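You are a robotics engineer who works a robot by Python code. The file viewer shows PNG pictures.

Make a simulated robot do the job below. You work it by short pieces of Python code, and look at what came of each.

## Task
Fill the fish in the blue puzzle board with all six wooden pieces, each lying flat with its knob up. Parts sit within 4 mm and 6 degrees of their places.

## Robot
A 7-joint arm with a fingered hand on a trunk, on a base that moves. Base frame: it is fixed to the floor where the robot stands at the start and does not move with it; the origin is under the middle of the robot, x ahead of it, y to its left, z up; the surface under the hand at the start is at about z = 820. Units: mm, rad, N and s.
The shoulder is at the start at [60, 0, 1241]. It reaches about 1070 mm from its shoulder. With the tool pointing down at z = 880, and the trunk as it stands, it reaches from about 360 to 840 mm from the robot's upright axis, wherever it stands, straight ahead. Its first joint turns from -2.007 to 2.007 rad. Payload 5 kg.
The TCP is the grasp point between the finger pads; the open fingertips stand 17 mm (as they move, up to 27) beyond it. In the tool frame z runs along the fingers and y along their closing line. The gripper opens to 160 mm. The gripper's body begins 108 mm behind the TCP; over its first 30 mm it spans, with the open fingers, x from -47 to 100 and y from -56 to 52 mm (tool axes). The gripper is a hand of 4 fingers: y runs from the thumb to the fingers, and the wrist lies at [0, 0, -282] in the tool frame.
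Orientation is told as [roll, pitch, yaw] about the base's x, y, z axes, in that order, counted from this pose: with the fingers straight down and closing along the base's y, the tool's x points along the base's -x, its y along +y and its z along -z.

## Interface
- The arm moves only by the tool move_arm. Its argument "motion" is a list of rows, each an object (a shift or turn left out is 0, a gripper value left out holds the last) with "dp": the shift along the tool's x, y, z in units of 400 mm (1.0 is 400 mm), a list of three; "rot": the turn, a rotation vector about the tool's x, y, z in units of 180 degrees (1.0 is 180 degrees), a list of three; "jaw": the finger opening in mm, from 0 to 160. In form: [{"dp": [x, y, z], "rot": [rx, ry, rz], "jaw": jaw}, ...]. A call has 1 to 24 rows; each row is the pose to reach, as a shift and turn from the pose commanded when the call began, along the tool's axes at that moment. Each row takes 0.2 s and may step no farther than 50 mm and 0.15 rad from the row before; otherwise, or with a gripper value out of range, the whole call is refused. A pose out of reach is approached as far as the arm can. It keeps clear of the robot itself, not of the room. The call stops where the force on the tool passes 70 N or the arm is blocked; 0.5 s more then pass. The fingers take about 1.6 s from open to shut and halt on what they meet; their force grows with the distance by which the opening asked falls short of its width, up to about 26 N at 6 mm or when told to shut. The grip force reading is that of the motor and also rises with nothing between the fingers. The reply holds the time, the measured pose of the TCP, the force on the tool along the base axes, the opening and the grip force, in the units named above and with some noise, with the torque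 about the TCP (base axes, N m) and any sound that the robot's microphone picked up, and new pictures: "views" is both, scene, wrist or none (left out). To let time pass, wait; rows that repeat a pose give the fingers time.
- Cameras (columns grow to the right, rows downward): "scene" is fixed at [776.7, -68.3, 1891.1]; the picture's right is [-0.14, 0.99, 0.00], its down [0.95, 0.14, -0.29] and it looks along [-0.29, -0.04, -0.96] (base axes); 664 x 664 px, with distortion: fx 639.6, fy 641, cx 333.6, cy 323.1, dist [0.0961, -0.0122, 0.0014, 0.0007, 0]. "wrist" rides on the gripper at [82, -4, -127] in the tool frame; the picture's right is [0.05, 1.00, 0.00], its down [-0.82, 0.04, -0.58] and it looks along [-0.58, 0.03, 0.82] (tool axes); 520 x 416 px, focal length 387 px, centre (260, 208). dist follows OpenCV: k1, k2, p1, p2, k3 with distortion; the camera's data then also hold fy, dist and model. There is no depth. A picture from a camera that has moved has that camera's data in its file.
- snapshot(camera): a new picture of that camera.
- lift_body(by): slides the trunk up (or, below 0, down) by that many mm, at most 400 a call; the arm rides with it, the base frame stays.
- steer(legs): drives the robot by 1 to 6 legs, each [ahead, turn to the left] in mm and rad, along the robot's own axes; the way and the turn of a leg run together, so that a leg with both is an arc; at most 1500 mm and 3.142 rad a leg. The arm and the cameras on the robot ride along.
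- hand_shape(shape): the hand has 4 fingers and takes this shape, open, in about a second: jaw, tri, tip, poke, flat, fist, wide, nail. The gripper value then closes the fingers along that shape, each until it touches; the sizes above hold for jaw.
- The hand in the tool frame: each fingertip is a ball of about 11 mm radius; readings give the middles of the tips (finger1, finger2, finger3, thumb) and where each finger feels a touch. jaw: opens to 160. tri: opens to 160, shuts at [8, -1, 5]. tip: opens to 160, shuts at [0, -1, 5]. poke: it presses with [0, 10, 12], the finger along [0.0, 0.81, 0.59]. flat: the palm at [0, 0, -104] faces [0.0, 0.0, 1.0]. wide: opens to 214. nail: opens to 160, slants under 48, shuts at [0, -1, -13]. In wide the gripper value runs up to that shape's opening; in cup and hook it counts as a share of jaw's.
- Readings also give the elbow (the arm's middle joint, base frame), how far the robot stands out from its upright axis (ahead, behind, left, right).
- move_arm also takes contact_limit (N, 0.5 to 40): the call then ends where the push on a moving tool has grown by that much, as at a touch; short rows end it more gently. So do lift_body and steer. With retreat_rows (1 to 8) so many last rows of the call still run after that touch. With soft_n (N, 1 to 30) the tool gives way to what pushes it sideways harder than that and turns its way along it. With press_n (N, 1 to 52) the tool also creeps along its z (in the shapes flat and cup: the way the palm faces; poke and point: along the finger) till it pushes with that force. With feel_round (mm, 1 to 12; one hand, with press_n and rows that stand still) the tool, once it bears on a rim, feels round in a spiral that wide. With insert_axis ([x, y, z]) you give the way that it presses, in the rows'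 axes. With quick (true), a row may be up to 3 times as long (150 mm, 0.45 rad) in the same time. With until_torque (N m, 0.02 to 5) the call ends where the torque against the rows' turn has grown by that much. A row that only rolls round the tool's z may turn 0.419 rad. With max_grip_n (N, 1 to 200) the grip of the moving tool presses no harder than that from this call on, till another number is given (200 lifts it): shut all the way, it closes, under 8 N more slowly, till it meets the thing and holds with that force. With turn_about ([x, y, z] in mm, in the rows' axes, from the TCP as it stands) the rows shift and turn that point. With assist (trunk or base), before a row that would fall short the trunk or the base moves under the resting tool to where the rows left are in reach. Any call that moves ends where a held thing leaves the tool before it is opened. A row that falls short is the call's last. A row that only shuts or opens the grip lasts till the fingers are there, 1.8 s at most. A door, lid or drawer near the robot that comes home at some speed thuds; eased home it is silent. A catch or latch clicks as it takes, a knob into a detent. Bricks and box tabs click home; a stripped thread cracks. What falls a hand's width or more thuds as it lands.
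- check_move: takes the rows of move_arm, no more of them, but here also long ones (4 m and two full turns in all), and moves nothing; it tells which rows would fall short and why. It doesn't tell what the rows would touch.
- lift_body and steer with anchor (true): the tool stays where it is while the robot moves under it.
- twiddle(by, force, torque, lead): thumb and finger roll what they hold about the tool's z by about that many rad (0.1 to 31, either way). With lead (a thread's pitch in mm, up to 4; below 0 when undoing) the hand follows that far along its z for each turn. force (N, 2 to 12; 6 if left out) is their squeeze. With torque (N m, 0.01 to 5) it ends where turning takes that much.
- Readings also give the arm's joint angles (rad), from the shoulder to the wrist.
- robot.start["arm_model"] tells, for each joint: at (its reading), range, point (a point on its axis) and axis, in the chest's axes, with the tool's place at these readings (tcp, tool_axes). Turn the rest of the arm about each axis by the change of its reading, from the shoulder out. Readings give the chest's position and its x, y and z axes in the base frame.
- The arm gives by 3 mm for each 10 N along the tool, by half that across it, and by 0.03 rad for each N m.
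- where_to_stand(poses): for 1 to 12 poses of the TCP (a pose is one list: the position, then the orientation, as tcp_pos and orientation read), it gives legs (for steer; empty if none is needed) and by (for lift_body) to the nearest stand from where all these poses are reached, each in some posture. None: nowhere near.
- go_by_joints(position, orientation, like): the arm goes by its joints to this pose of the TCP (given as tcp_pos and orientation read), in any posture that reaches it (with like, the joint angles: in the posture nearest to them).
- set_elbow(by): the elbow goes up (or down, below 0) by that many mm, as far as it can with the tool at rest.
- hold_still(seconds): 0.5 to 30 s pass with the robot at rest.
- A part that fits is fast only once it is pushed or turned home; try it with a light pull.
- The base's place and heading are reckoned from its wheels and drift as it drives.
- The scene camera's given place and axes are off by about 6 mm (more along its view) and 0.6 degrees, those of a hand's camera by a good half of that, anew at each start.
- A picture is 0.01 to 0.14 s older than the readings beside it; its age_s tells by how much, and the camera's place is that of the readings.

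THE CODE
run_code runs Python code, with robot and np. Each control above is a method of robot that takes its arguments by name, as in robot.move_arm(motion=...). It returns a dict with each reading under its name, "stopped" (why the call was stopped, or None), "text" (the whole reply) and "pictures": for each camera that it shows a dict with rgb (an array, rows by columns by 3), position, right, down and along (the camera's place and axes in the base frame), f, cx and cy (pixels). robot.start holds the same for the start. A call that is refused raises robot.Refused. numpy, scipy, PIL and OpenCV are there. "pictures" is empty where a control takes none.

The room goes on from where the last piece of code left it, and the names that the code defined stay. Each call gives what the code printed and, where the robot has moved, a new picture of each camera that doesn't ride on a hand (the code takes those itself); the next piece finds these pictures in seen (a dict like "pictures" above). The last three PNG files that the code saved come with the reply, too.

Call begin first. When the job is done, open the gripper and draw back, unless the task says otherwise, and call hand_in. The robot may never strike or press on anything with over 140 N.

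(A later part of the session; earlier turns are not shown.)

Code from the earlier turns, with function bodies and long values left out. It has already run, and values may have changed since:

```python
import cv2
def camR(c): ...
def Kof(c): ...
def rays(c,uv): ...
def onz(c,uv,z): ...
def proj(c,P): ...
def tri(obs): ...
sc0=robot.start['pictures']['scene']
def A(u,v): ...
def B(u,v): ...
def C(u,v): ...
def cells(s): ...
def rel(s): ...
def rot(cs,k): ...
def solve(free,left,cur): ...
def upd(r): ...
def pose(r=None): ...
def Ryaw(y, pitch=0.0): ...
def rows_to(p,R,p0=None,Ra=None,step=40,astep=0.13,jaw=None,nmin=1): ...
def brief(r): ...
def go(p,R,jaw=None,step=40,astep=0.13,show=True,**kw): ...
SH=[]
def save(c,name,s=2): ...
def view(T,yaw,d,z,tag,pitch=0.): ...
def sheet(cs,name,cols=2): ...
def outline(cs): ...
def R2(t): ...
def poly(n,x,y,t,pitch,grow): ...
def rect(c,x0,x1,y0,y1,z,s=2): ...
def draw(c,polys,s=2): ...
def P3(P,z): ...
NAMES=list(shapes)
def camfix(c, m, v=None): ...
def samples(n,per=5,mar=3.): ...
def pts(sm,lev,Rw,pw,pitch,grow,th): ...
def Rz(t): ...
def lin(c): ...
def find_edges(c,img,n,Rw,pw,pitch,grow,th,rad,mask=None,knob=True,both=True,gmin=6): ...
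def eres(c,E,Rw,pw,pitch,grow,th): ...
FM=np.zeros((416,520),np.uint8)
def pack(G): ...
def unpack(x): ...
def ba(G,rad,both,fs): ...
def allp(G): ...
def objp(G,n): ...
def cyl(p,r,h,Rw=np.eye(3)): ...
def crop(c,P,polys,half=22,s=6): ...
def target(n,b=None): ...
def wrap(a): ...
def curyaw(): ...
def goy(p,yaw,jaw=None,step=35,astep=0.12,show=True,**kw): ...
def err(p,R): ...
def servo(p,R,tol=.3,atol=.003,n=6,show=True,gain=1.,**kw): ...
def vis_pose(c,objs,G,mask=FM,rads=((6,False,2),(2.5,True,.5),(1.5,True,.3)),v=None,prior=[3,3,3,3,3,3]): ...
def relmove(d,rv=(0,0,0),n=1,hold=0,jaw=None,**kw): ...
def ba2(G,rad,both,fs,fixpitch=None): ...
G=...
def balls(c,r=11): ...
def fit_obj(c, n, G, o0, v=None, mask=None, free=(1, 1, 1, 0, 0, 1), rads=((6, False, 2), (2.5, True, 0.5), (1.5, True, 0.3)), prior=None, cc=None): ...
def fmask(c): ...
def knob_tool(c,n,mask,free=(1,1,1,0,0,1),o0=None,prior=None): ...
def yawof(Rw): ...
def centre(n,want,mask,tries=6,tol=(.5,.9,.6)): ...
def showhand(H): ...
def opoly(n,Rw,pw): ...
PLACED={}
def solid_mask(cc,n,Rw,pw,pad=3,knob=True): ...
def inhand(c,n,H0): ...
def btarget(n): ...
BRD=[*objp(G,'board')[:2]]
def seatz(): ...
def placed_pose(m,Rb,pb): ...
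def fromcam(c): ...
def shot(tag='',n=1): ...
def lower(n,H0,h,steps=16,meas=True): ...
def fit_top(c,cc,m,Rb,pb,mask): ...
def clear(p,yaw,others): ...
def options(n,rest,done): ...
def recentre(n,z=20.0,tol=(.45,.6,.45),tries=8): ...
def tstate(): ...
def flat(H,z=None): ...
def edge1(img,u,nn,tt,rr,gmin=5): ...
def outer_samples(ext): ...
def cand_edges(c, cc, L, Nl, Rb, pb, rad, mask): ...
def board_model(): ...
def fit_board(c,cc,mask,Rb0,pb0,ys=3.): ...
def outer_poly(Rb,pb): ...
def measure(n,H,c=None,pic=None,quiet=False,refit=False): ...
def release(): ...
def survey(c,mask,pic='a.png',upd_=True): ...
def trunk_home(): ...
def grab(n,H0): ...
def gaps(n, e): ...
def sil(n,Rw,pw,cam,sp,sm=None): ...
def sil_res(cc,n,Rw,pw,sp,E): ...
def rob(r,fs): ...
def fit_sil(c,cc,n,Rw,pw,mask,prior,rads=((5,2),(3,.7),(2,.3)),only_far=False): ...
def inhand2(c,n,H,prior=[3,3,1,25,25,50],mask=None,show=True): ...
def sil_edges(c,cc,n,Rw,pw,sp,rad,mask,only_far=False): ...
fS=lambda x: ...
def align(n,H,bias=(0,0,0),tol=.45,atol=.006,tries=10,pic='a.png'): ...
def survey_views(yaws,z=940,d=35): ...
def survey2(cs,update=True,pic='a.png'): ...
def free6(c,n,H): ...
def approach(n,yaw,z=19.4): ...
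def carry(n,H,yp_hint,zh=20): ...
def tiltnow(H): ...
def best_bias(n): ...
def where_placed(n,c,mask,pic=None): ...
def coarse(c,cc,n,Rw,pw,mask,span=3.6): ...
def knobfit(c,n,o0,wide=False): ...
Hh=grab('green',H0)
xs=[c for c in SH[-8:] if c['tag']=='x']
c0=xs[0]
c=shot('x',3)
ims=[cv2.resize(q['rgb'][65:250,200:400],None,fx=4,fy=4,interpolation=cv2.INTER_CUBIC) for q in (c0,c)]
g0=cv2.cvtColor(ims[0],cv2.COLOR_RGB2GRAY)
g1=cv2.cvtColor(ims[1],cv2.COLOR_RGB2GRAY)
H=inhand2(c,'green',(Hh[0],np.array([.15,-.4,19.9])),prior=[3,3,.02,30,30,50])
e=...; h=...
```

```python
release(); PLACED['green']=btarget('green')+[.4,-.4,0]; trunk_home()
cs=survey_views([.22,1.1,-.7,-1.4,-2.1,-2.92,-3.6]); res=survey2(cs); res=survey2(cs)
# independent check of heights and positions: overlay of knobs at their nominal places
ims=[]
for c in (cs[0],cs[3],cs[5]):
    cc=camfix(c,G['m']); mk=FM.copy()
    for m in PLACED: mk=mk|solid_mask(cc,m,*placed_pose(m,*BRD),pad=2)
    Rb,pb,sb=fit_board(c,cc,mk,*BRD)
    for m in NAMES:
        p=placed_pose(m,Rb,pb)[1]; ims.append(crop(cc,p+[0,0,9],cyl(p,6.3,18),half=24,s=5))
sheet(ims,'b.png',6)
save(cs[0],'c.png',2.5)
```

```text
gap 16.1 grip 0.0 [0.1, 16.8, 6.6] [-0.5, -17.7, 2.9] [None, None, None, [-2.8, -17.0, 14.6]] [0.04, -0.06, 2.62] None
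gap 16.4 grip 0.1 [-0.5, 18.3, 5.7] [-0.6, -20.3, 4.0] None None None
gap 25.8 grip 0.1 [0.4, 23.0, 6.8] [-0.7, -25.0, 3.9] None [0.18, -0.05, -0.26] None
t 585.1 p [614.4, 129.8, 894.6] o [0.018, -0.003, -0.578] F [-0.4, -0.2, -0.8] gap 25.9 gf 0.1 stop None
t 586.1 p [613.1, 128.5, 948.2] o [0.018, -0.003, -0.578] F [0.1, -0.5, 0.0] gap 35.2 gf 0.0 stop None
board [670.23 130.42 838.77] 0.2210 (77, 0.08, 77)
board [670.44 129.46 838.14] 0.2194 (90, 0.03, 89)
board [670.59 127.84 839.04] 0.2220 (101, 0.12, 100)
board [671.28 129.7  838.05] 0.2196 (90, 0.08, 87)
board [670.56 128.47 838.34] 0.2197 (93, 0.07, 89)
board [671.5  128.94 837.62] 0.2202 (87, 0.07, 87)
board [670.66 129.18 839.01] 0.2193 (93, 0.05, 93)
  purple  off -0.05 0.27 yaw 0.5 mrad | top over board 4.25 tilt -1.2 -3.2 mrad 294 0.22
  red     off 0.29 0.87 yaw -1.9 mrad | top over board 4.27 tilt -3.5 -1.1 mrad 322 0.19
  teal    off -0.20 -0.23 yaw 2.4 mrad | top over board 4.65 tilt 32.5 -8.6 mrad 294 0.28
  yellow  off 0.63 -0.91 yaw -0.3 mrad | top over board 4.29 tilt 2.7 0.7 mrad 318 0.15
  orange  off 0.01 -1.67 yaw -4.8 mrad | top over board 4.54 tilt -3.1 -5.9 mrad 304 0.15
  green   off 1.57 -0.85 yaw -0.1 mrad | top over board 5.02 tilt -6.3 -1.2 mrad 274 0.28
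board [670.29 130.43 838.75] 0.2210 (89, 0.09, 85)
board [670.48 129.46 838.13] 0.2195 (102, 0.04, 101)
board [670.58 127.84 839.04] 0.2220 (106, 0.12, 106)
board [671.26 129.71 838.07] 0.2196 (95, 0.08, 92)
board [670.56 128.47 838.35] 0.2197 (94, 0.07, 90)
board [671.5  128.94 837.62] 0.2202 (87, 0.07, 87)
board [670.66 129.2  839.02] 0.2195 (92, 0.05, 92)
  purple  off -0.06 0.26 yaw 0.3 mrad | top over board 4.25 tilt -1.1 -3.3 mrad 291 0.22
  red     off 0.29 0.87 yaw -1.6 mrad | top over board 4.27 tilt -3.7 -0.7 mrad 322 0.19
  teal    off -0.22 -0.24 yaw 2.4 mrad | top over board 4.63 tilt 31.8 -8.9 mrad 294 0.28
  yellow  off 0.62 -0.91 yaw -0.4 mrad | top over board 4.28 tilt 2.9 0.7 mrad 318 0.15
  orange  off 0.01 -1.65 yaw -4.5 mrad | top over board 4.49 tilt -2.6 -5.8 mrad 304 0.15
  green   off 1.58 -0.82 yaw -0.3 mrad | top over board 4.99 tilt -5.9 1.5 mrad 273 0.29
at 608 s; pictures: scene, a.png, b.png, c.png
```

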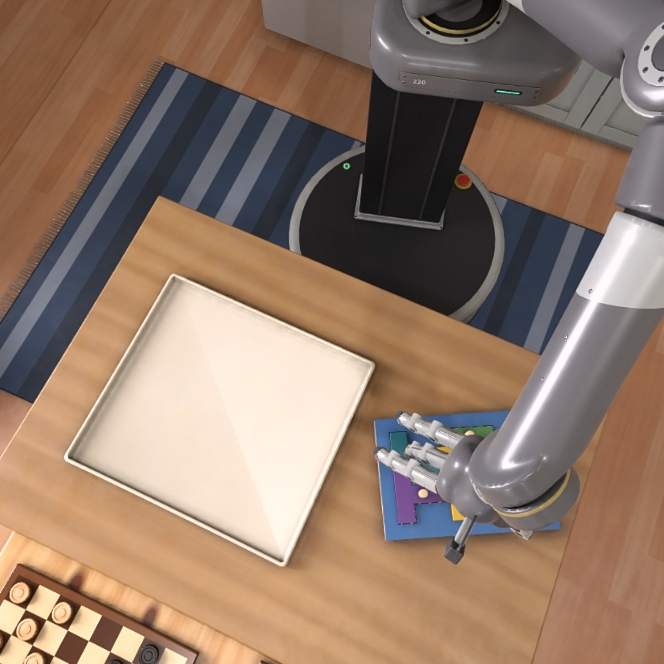

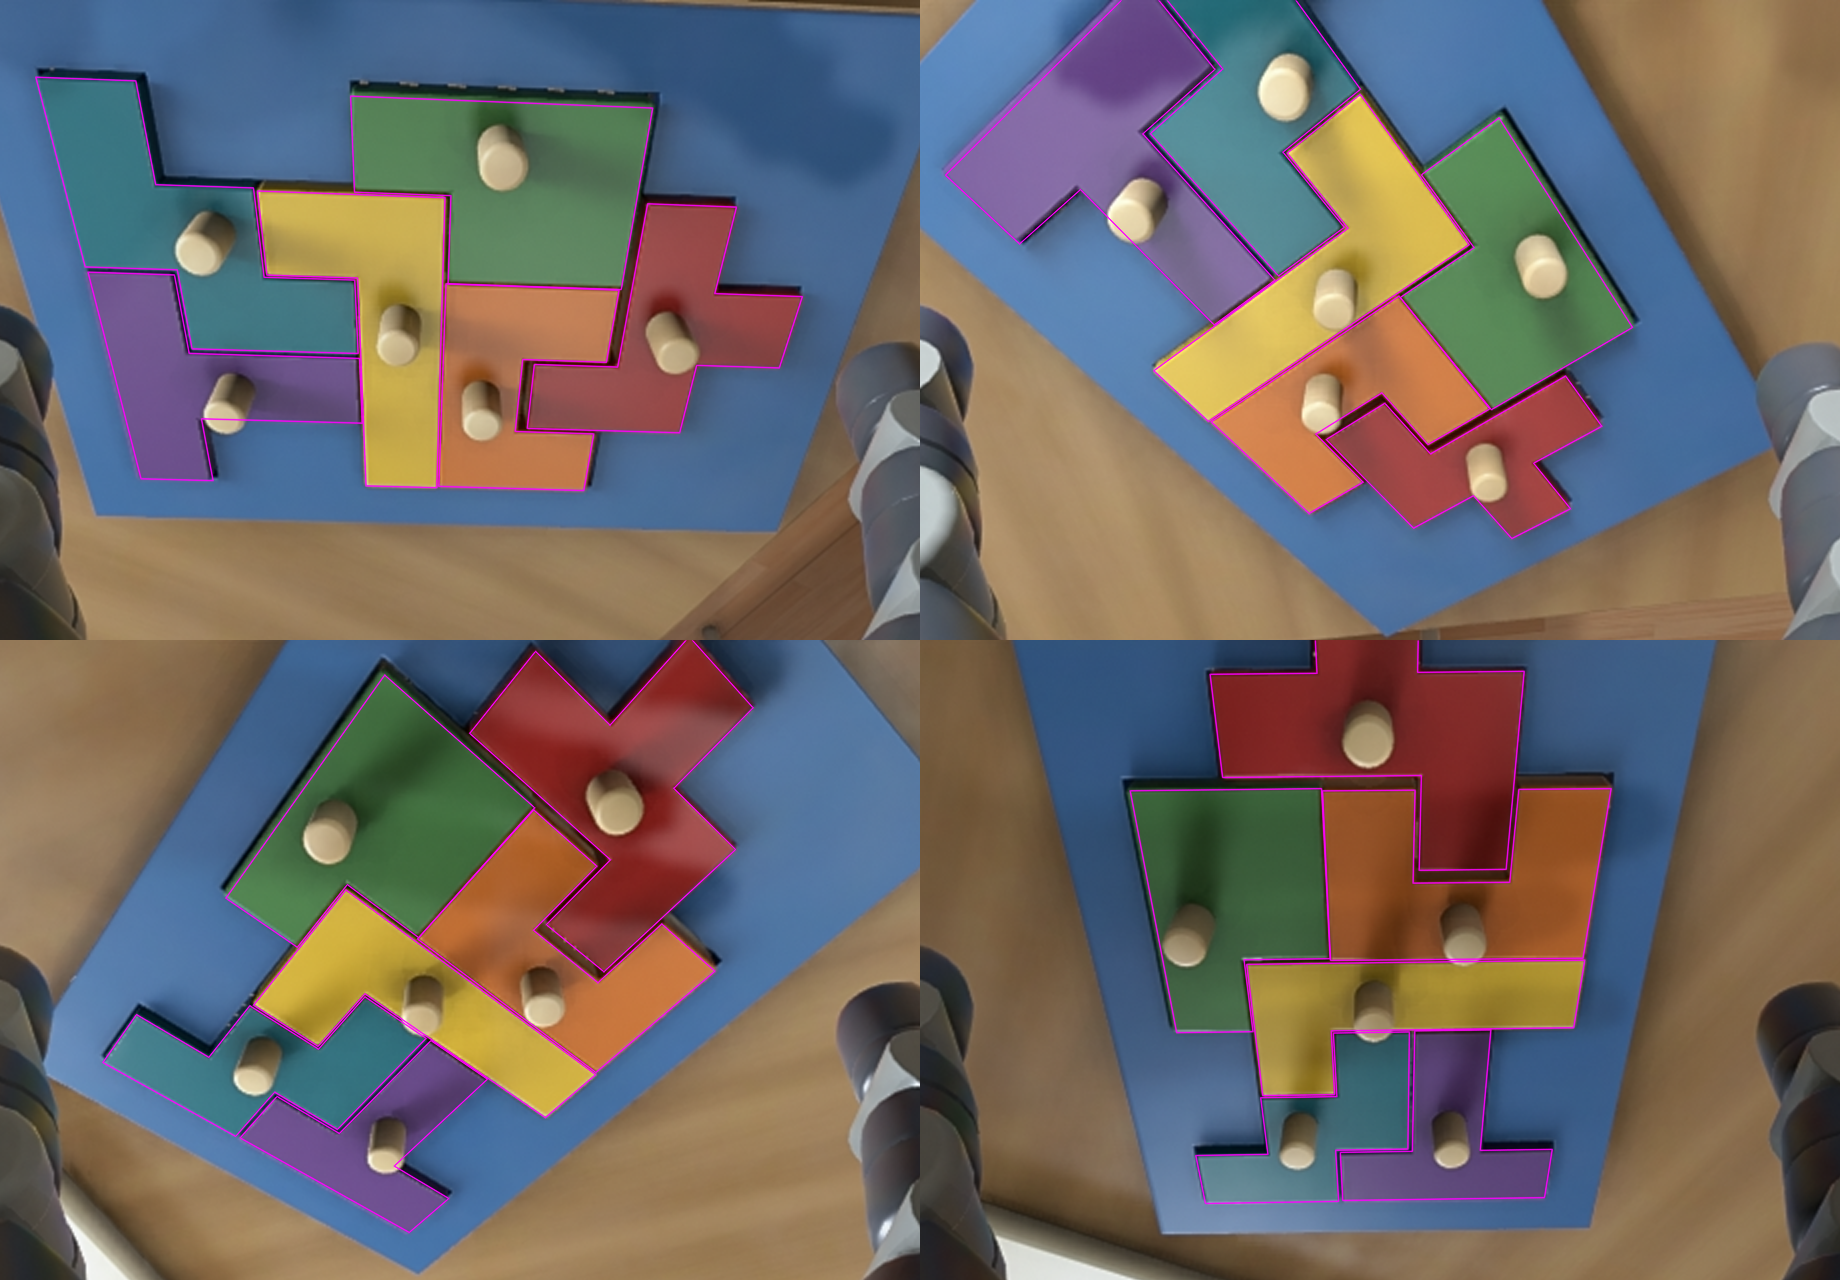

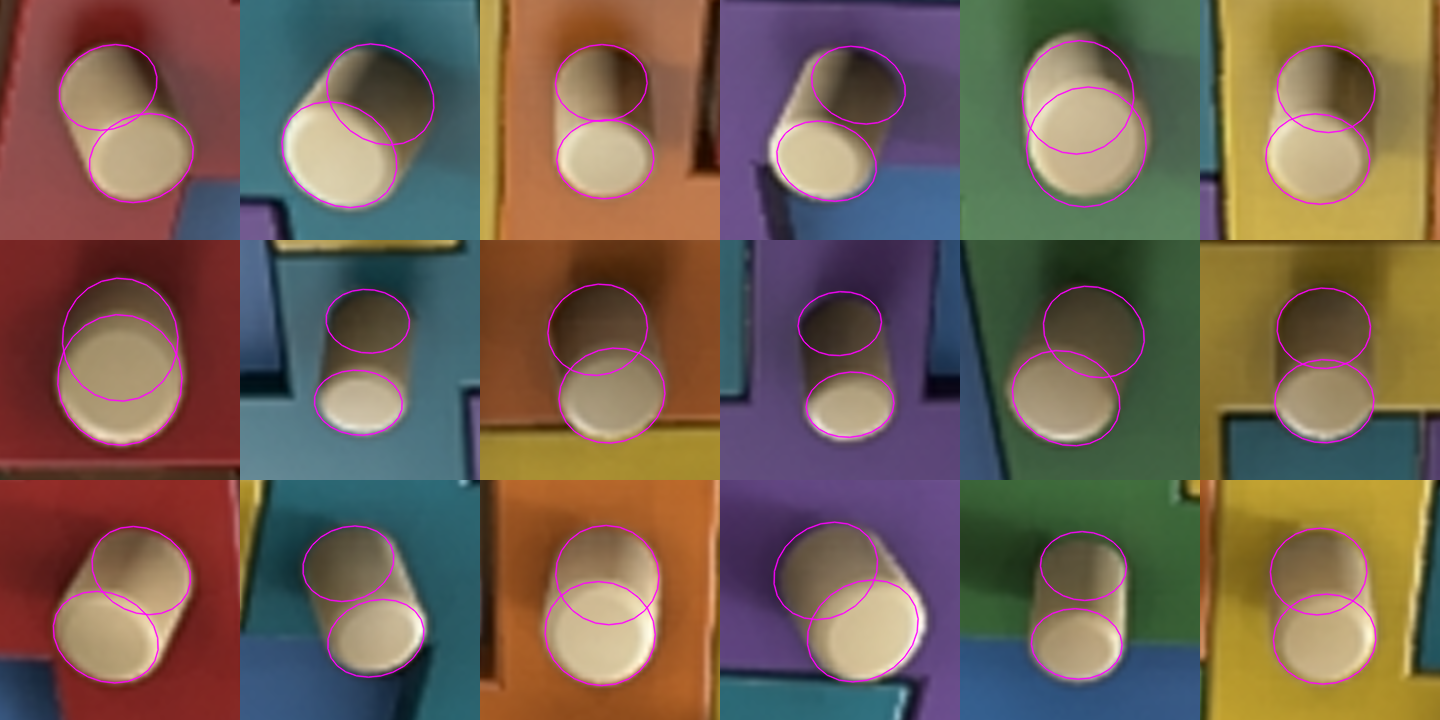

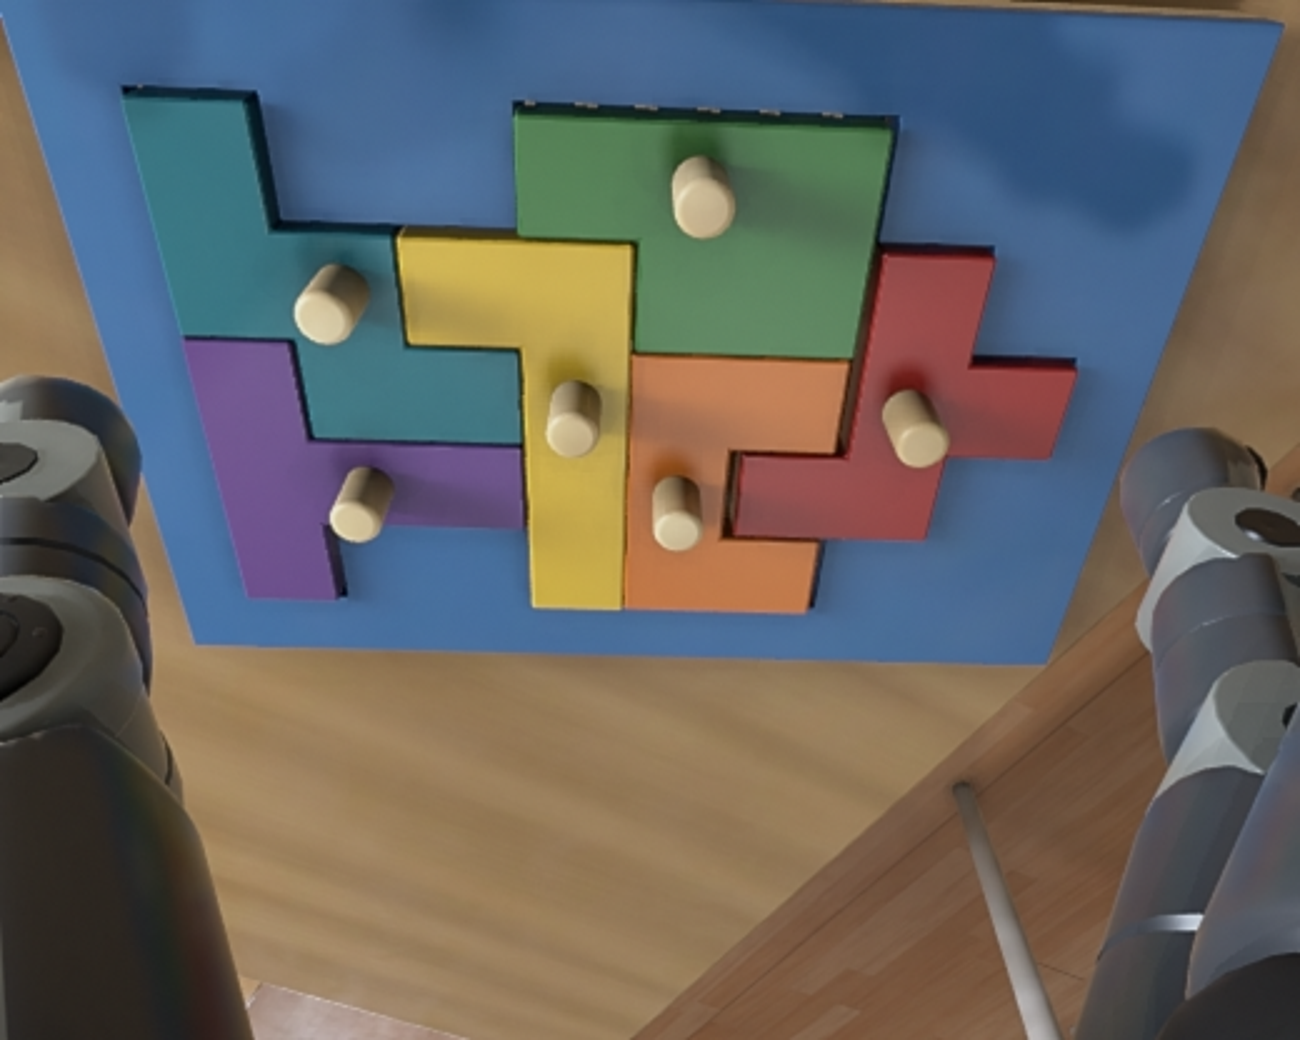

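```python
ims=[]
Rw,pw=placed_pose('teal',*BRD)
for y,d in ((-1.35,150),(0.22,150)):
    p=np.array([pw[0]-d*np.cos(y),pw[1]-d*np.sin(y),940.])
    goy(p,y,jaw=160,show=False); goy(p-[0,0,35],y,step=15); c=shot('low',3); cc=camfix(c,G['m'])
    u=np.round(proj(cc,[pw])[0]).astype(int); ims.append(cv2.resize(c['rgb'][max(0,u[1]-55):max(0,u[1]-55)+100,130:390],None,fx=5,fy=5,interpolation=cv2.INTER_CUBIC))
    goy(p,y,step=15,show=False)
sheet(ims,'a.png',1)
goy([515,-200,1045],0.,jaw=160)
r=upd(robot.hold_still(seconds=3)); print(r['text'])
s=robot.snapshot(camera='scene')['pictures']['scene']['rgb']
sheet([cv2.resize(x[390:560,360:580],None,fx=3.5,fy=3.5,interpolation=cv2.INTER_CUBIC) for x in (sc0['rgb'],s)],'b.png',2)
```

```text
t 613.3 p [625.6, 199.3, 905.7] o [0.004, -0.002, -1.358] F [-0.3, -0.8, -0.1] gap 160.0 gf 0.1 stop None
t 619.0 p [508.9, 21.9, 905.9] o [-0.004, -0.002, 0.219] F [-0.9, 0.8, -0.9] gap 160.0 gf 0.1 stop None
t 622.5 p [516.0, -200.9, 1042.8] o [0.001, 0.002, 0.0] F [0.3, 0.3, 0.4] gap 160.0 gf 0.1 stop None
t: 625.5
tcp_pos: [516.0, -200.9, 1042.6]
orientation: [-0.001, 0.002, -0.002]
ft_force: [-0.6, -0.2, 0.2]
mean force: [0.05, 0.03, -0.13]
ft_torque: [-0.02, -0.01, 0.04]
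finger_gap: 160.0
grip_force: 0.1
shape: tip
fingertips: [[29.5, 122.8, -13.1], [-0.5, 90.5, 6.5], [-29.8, 123.9, -14.5], [-0.4, -92.7, 3.1]]
joint angles: [0.513, 0.445, 0.119, 1.944, -0.309, 0.883, -2.15]
elbow: [239.7, -95.9, 1577.6]
trunk travel left (down, up): [-854.0, 136.0]
robot x, y, heading: [0.2, 0.8, 0.0]
stands out: [582.0, 302.0, 345.0, 345.0]
chest position: [0.3, -0.4, 1251.7]
chest axes: [[1.0, 0.0, -0.0001], [0.0, 1.0, 0.0], [0.0001, 0.0, 1.0]]
at 625 s; pictures: scene, a.png, b.png
```

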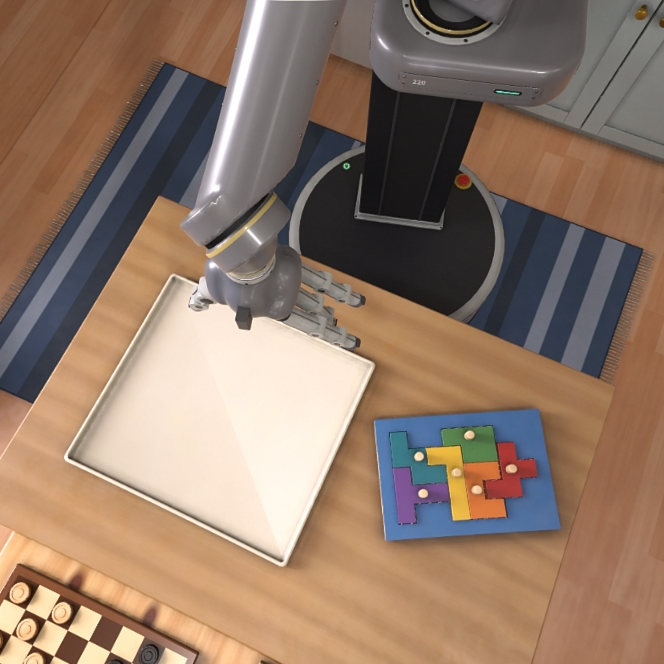

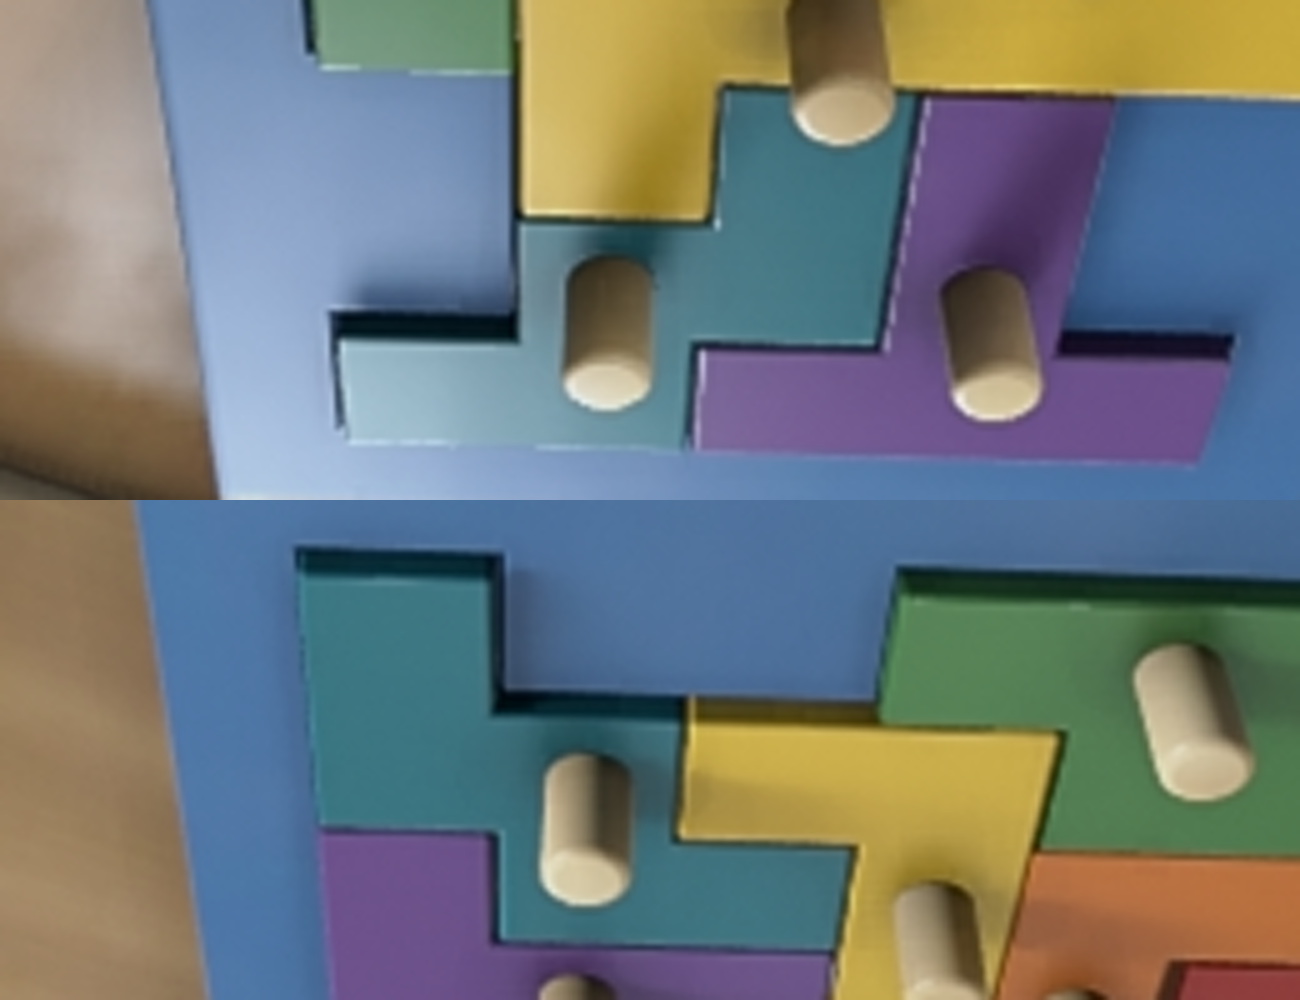

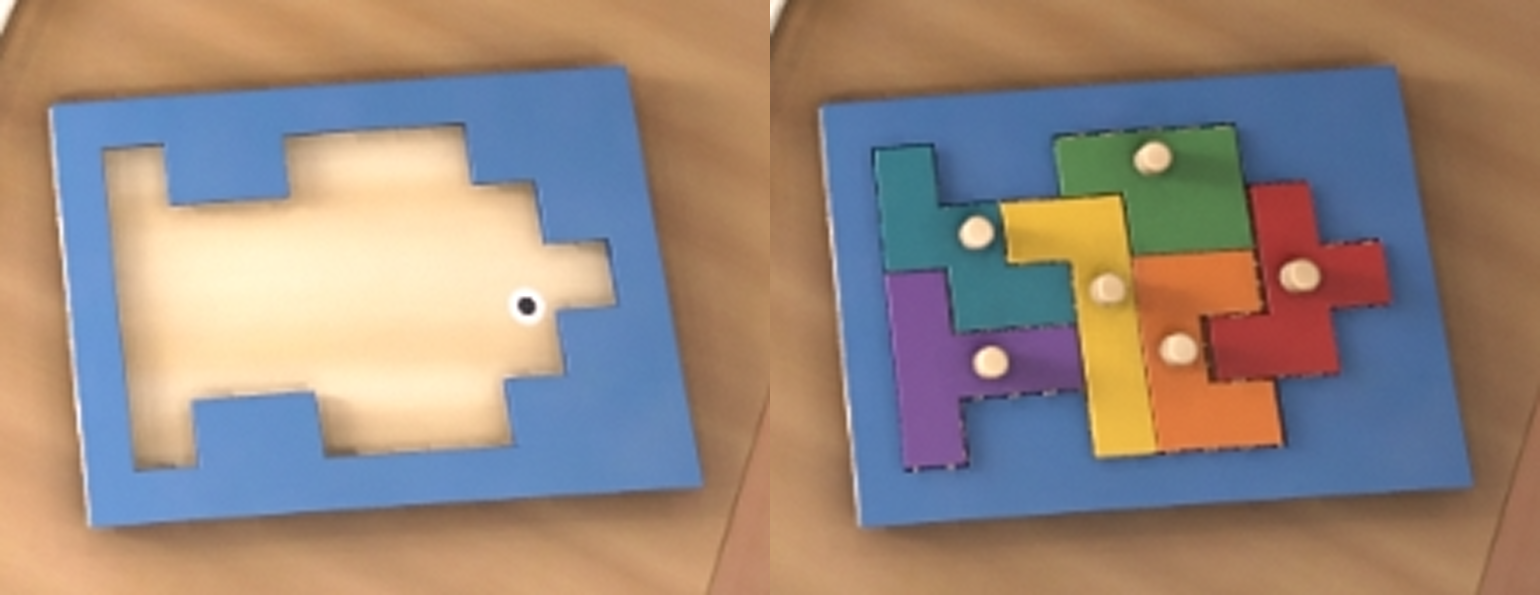

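Request:
hand_in()

```text
Handed in.
```

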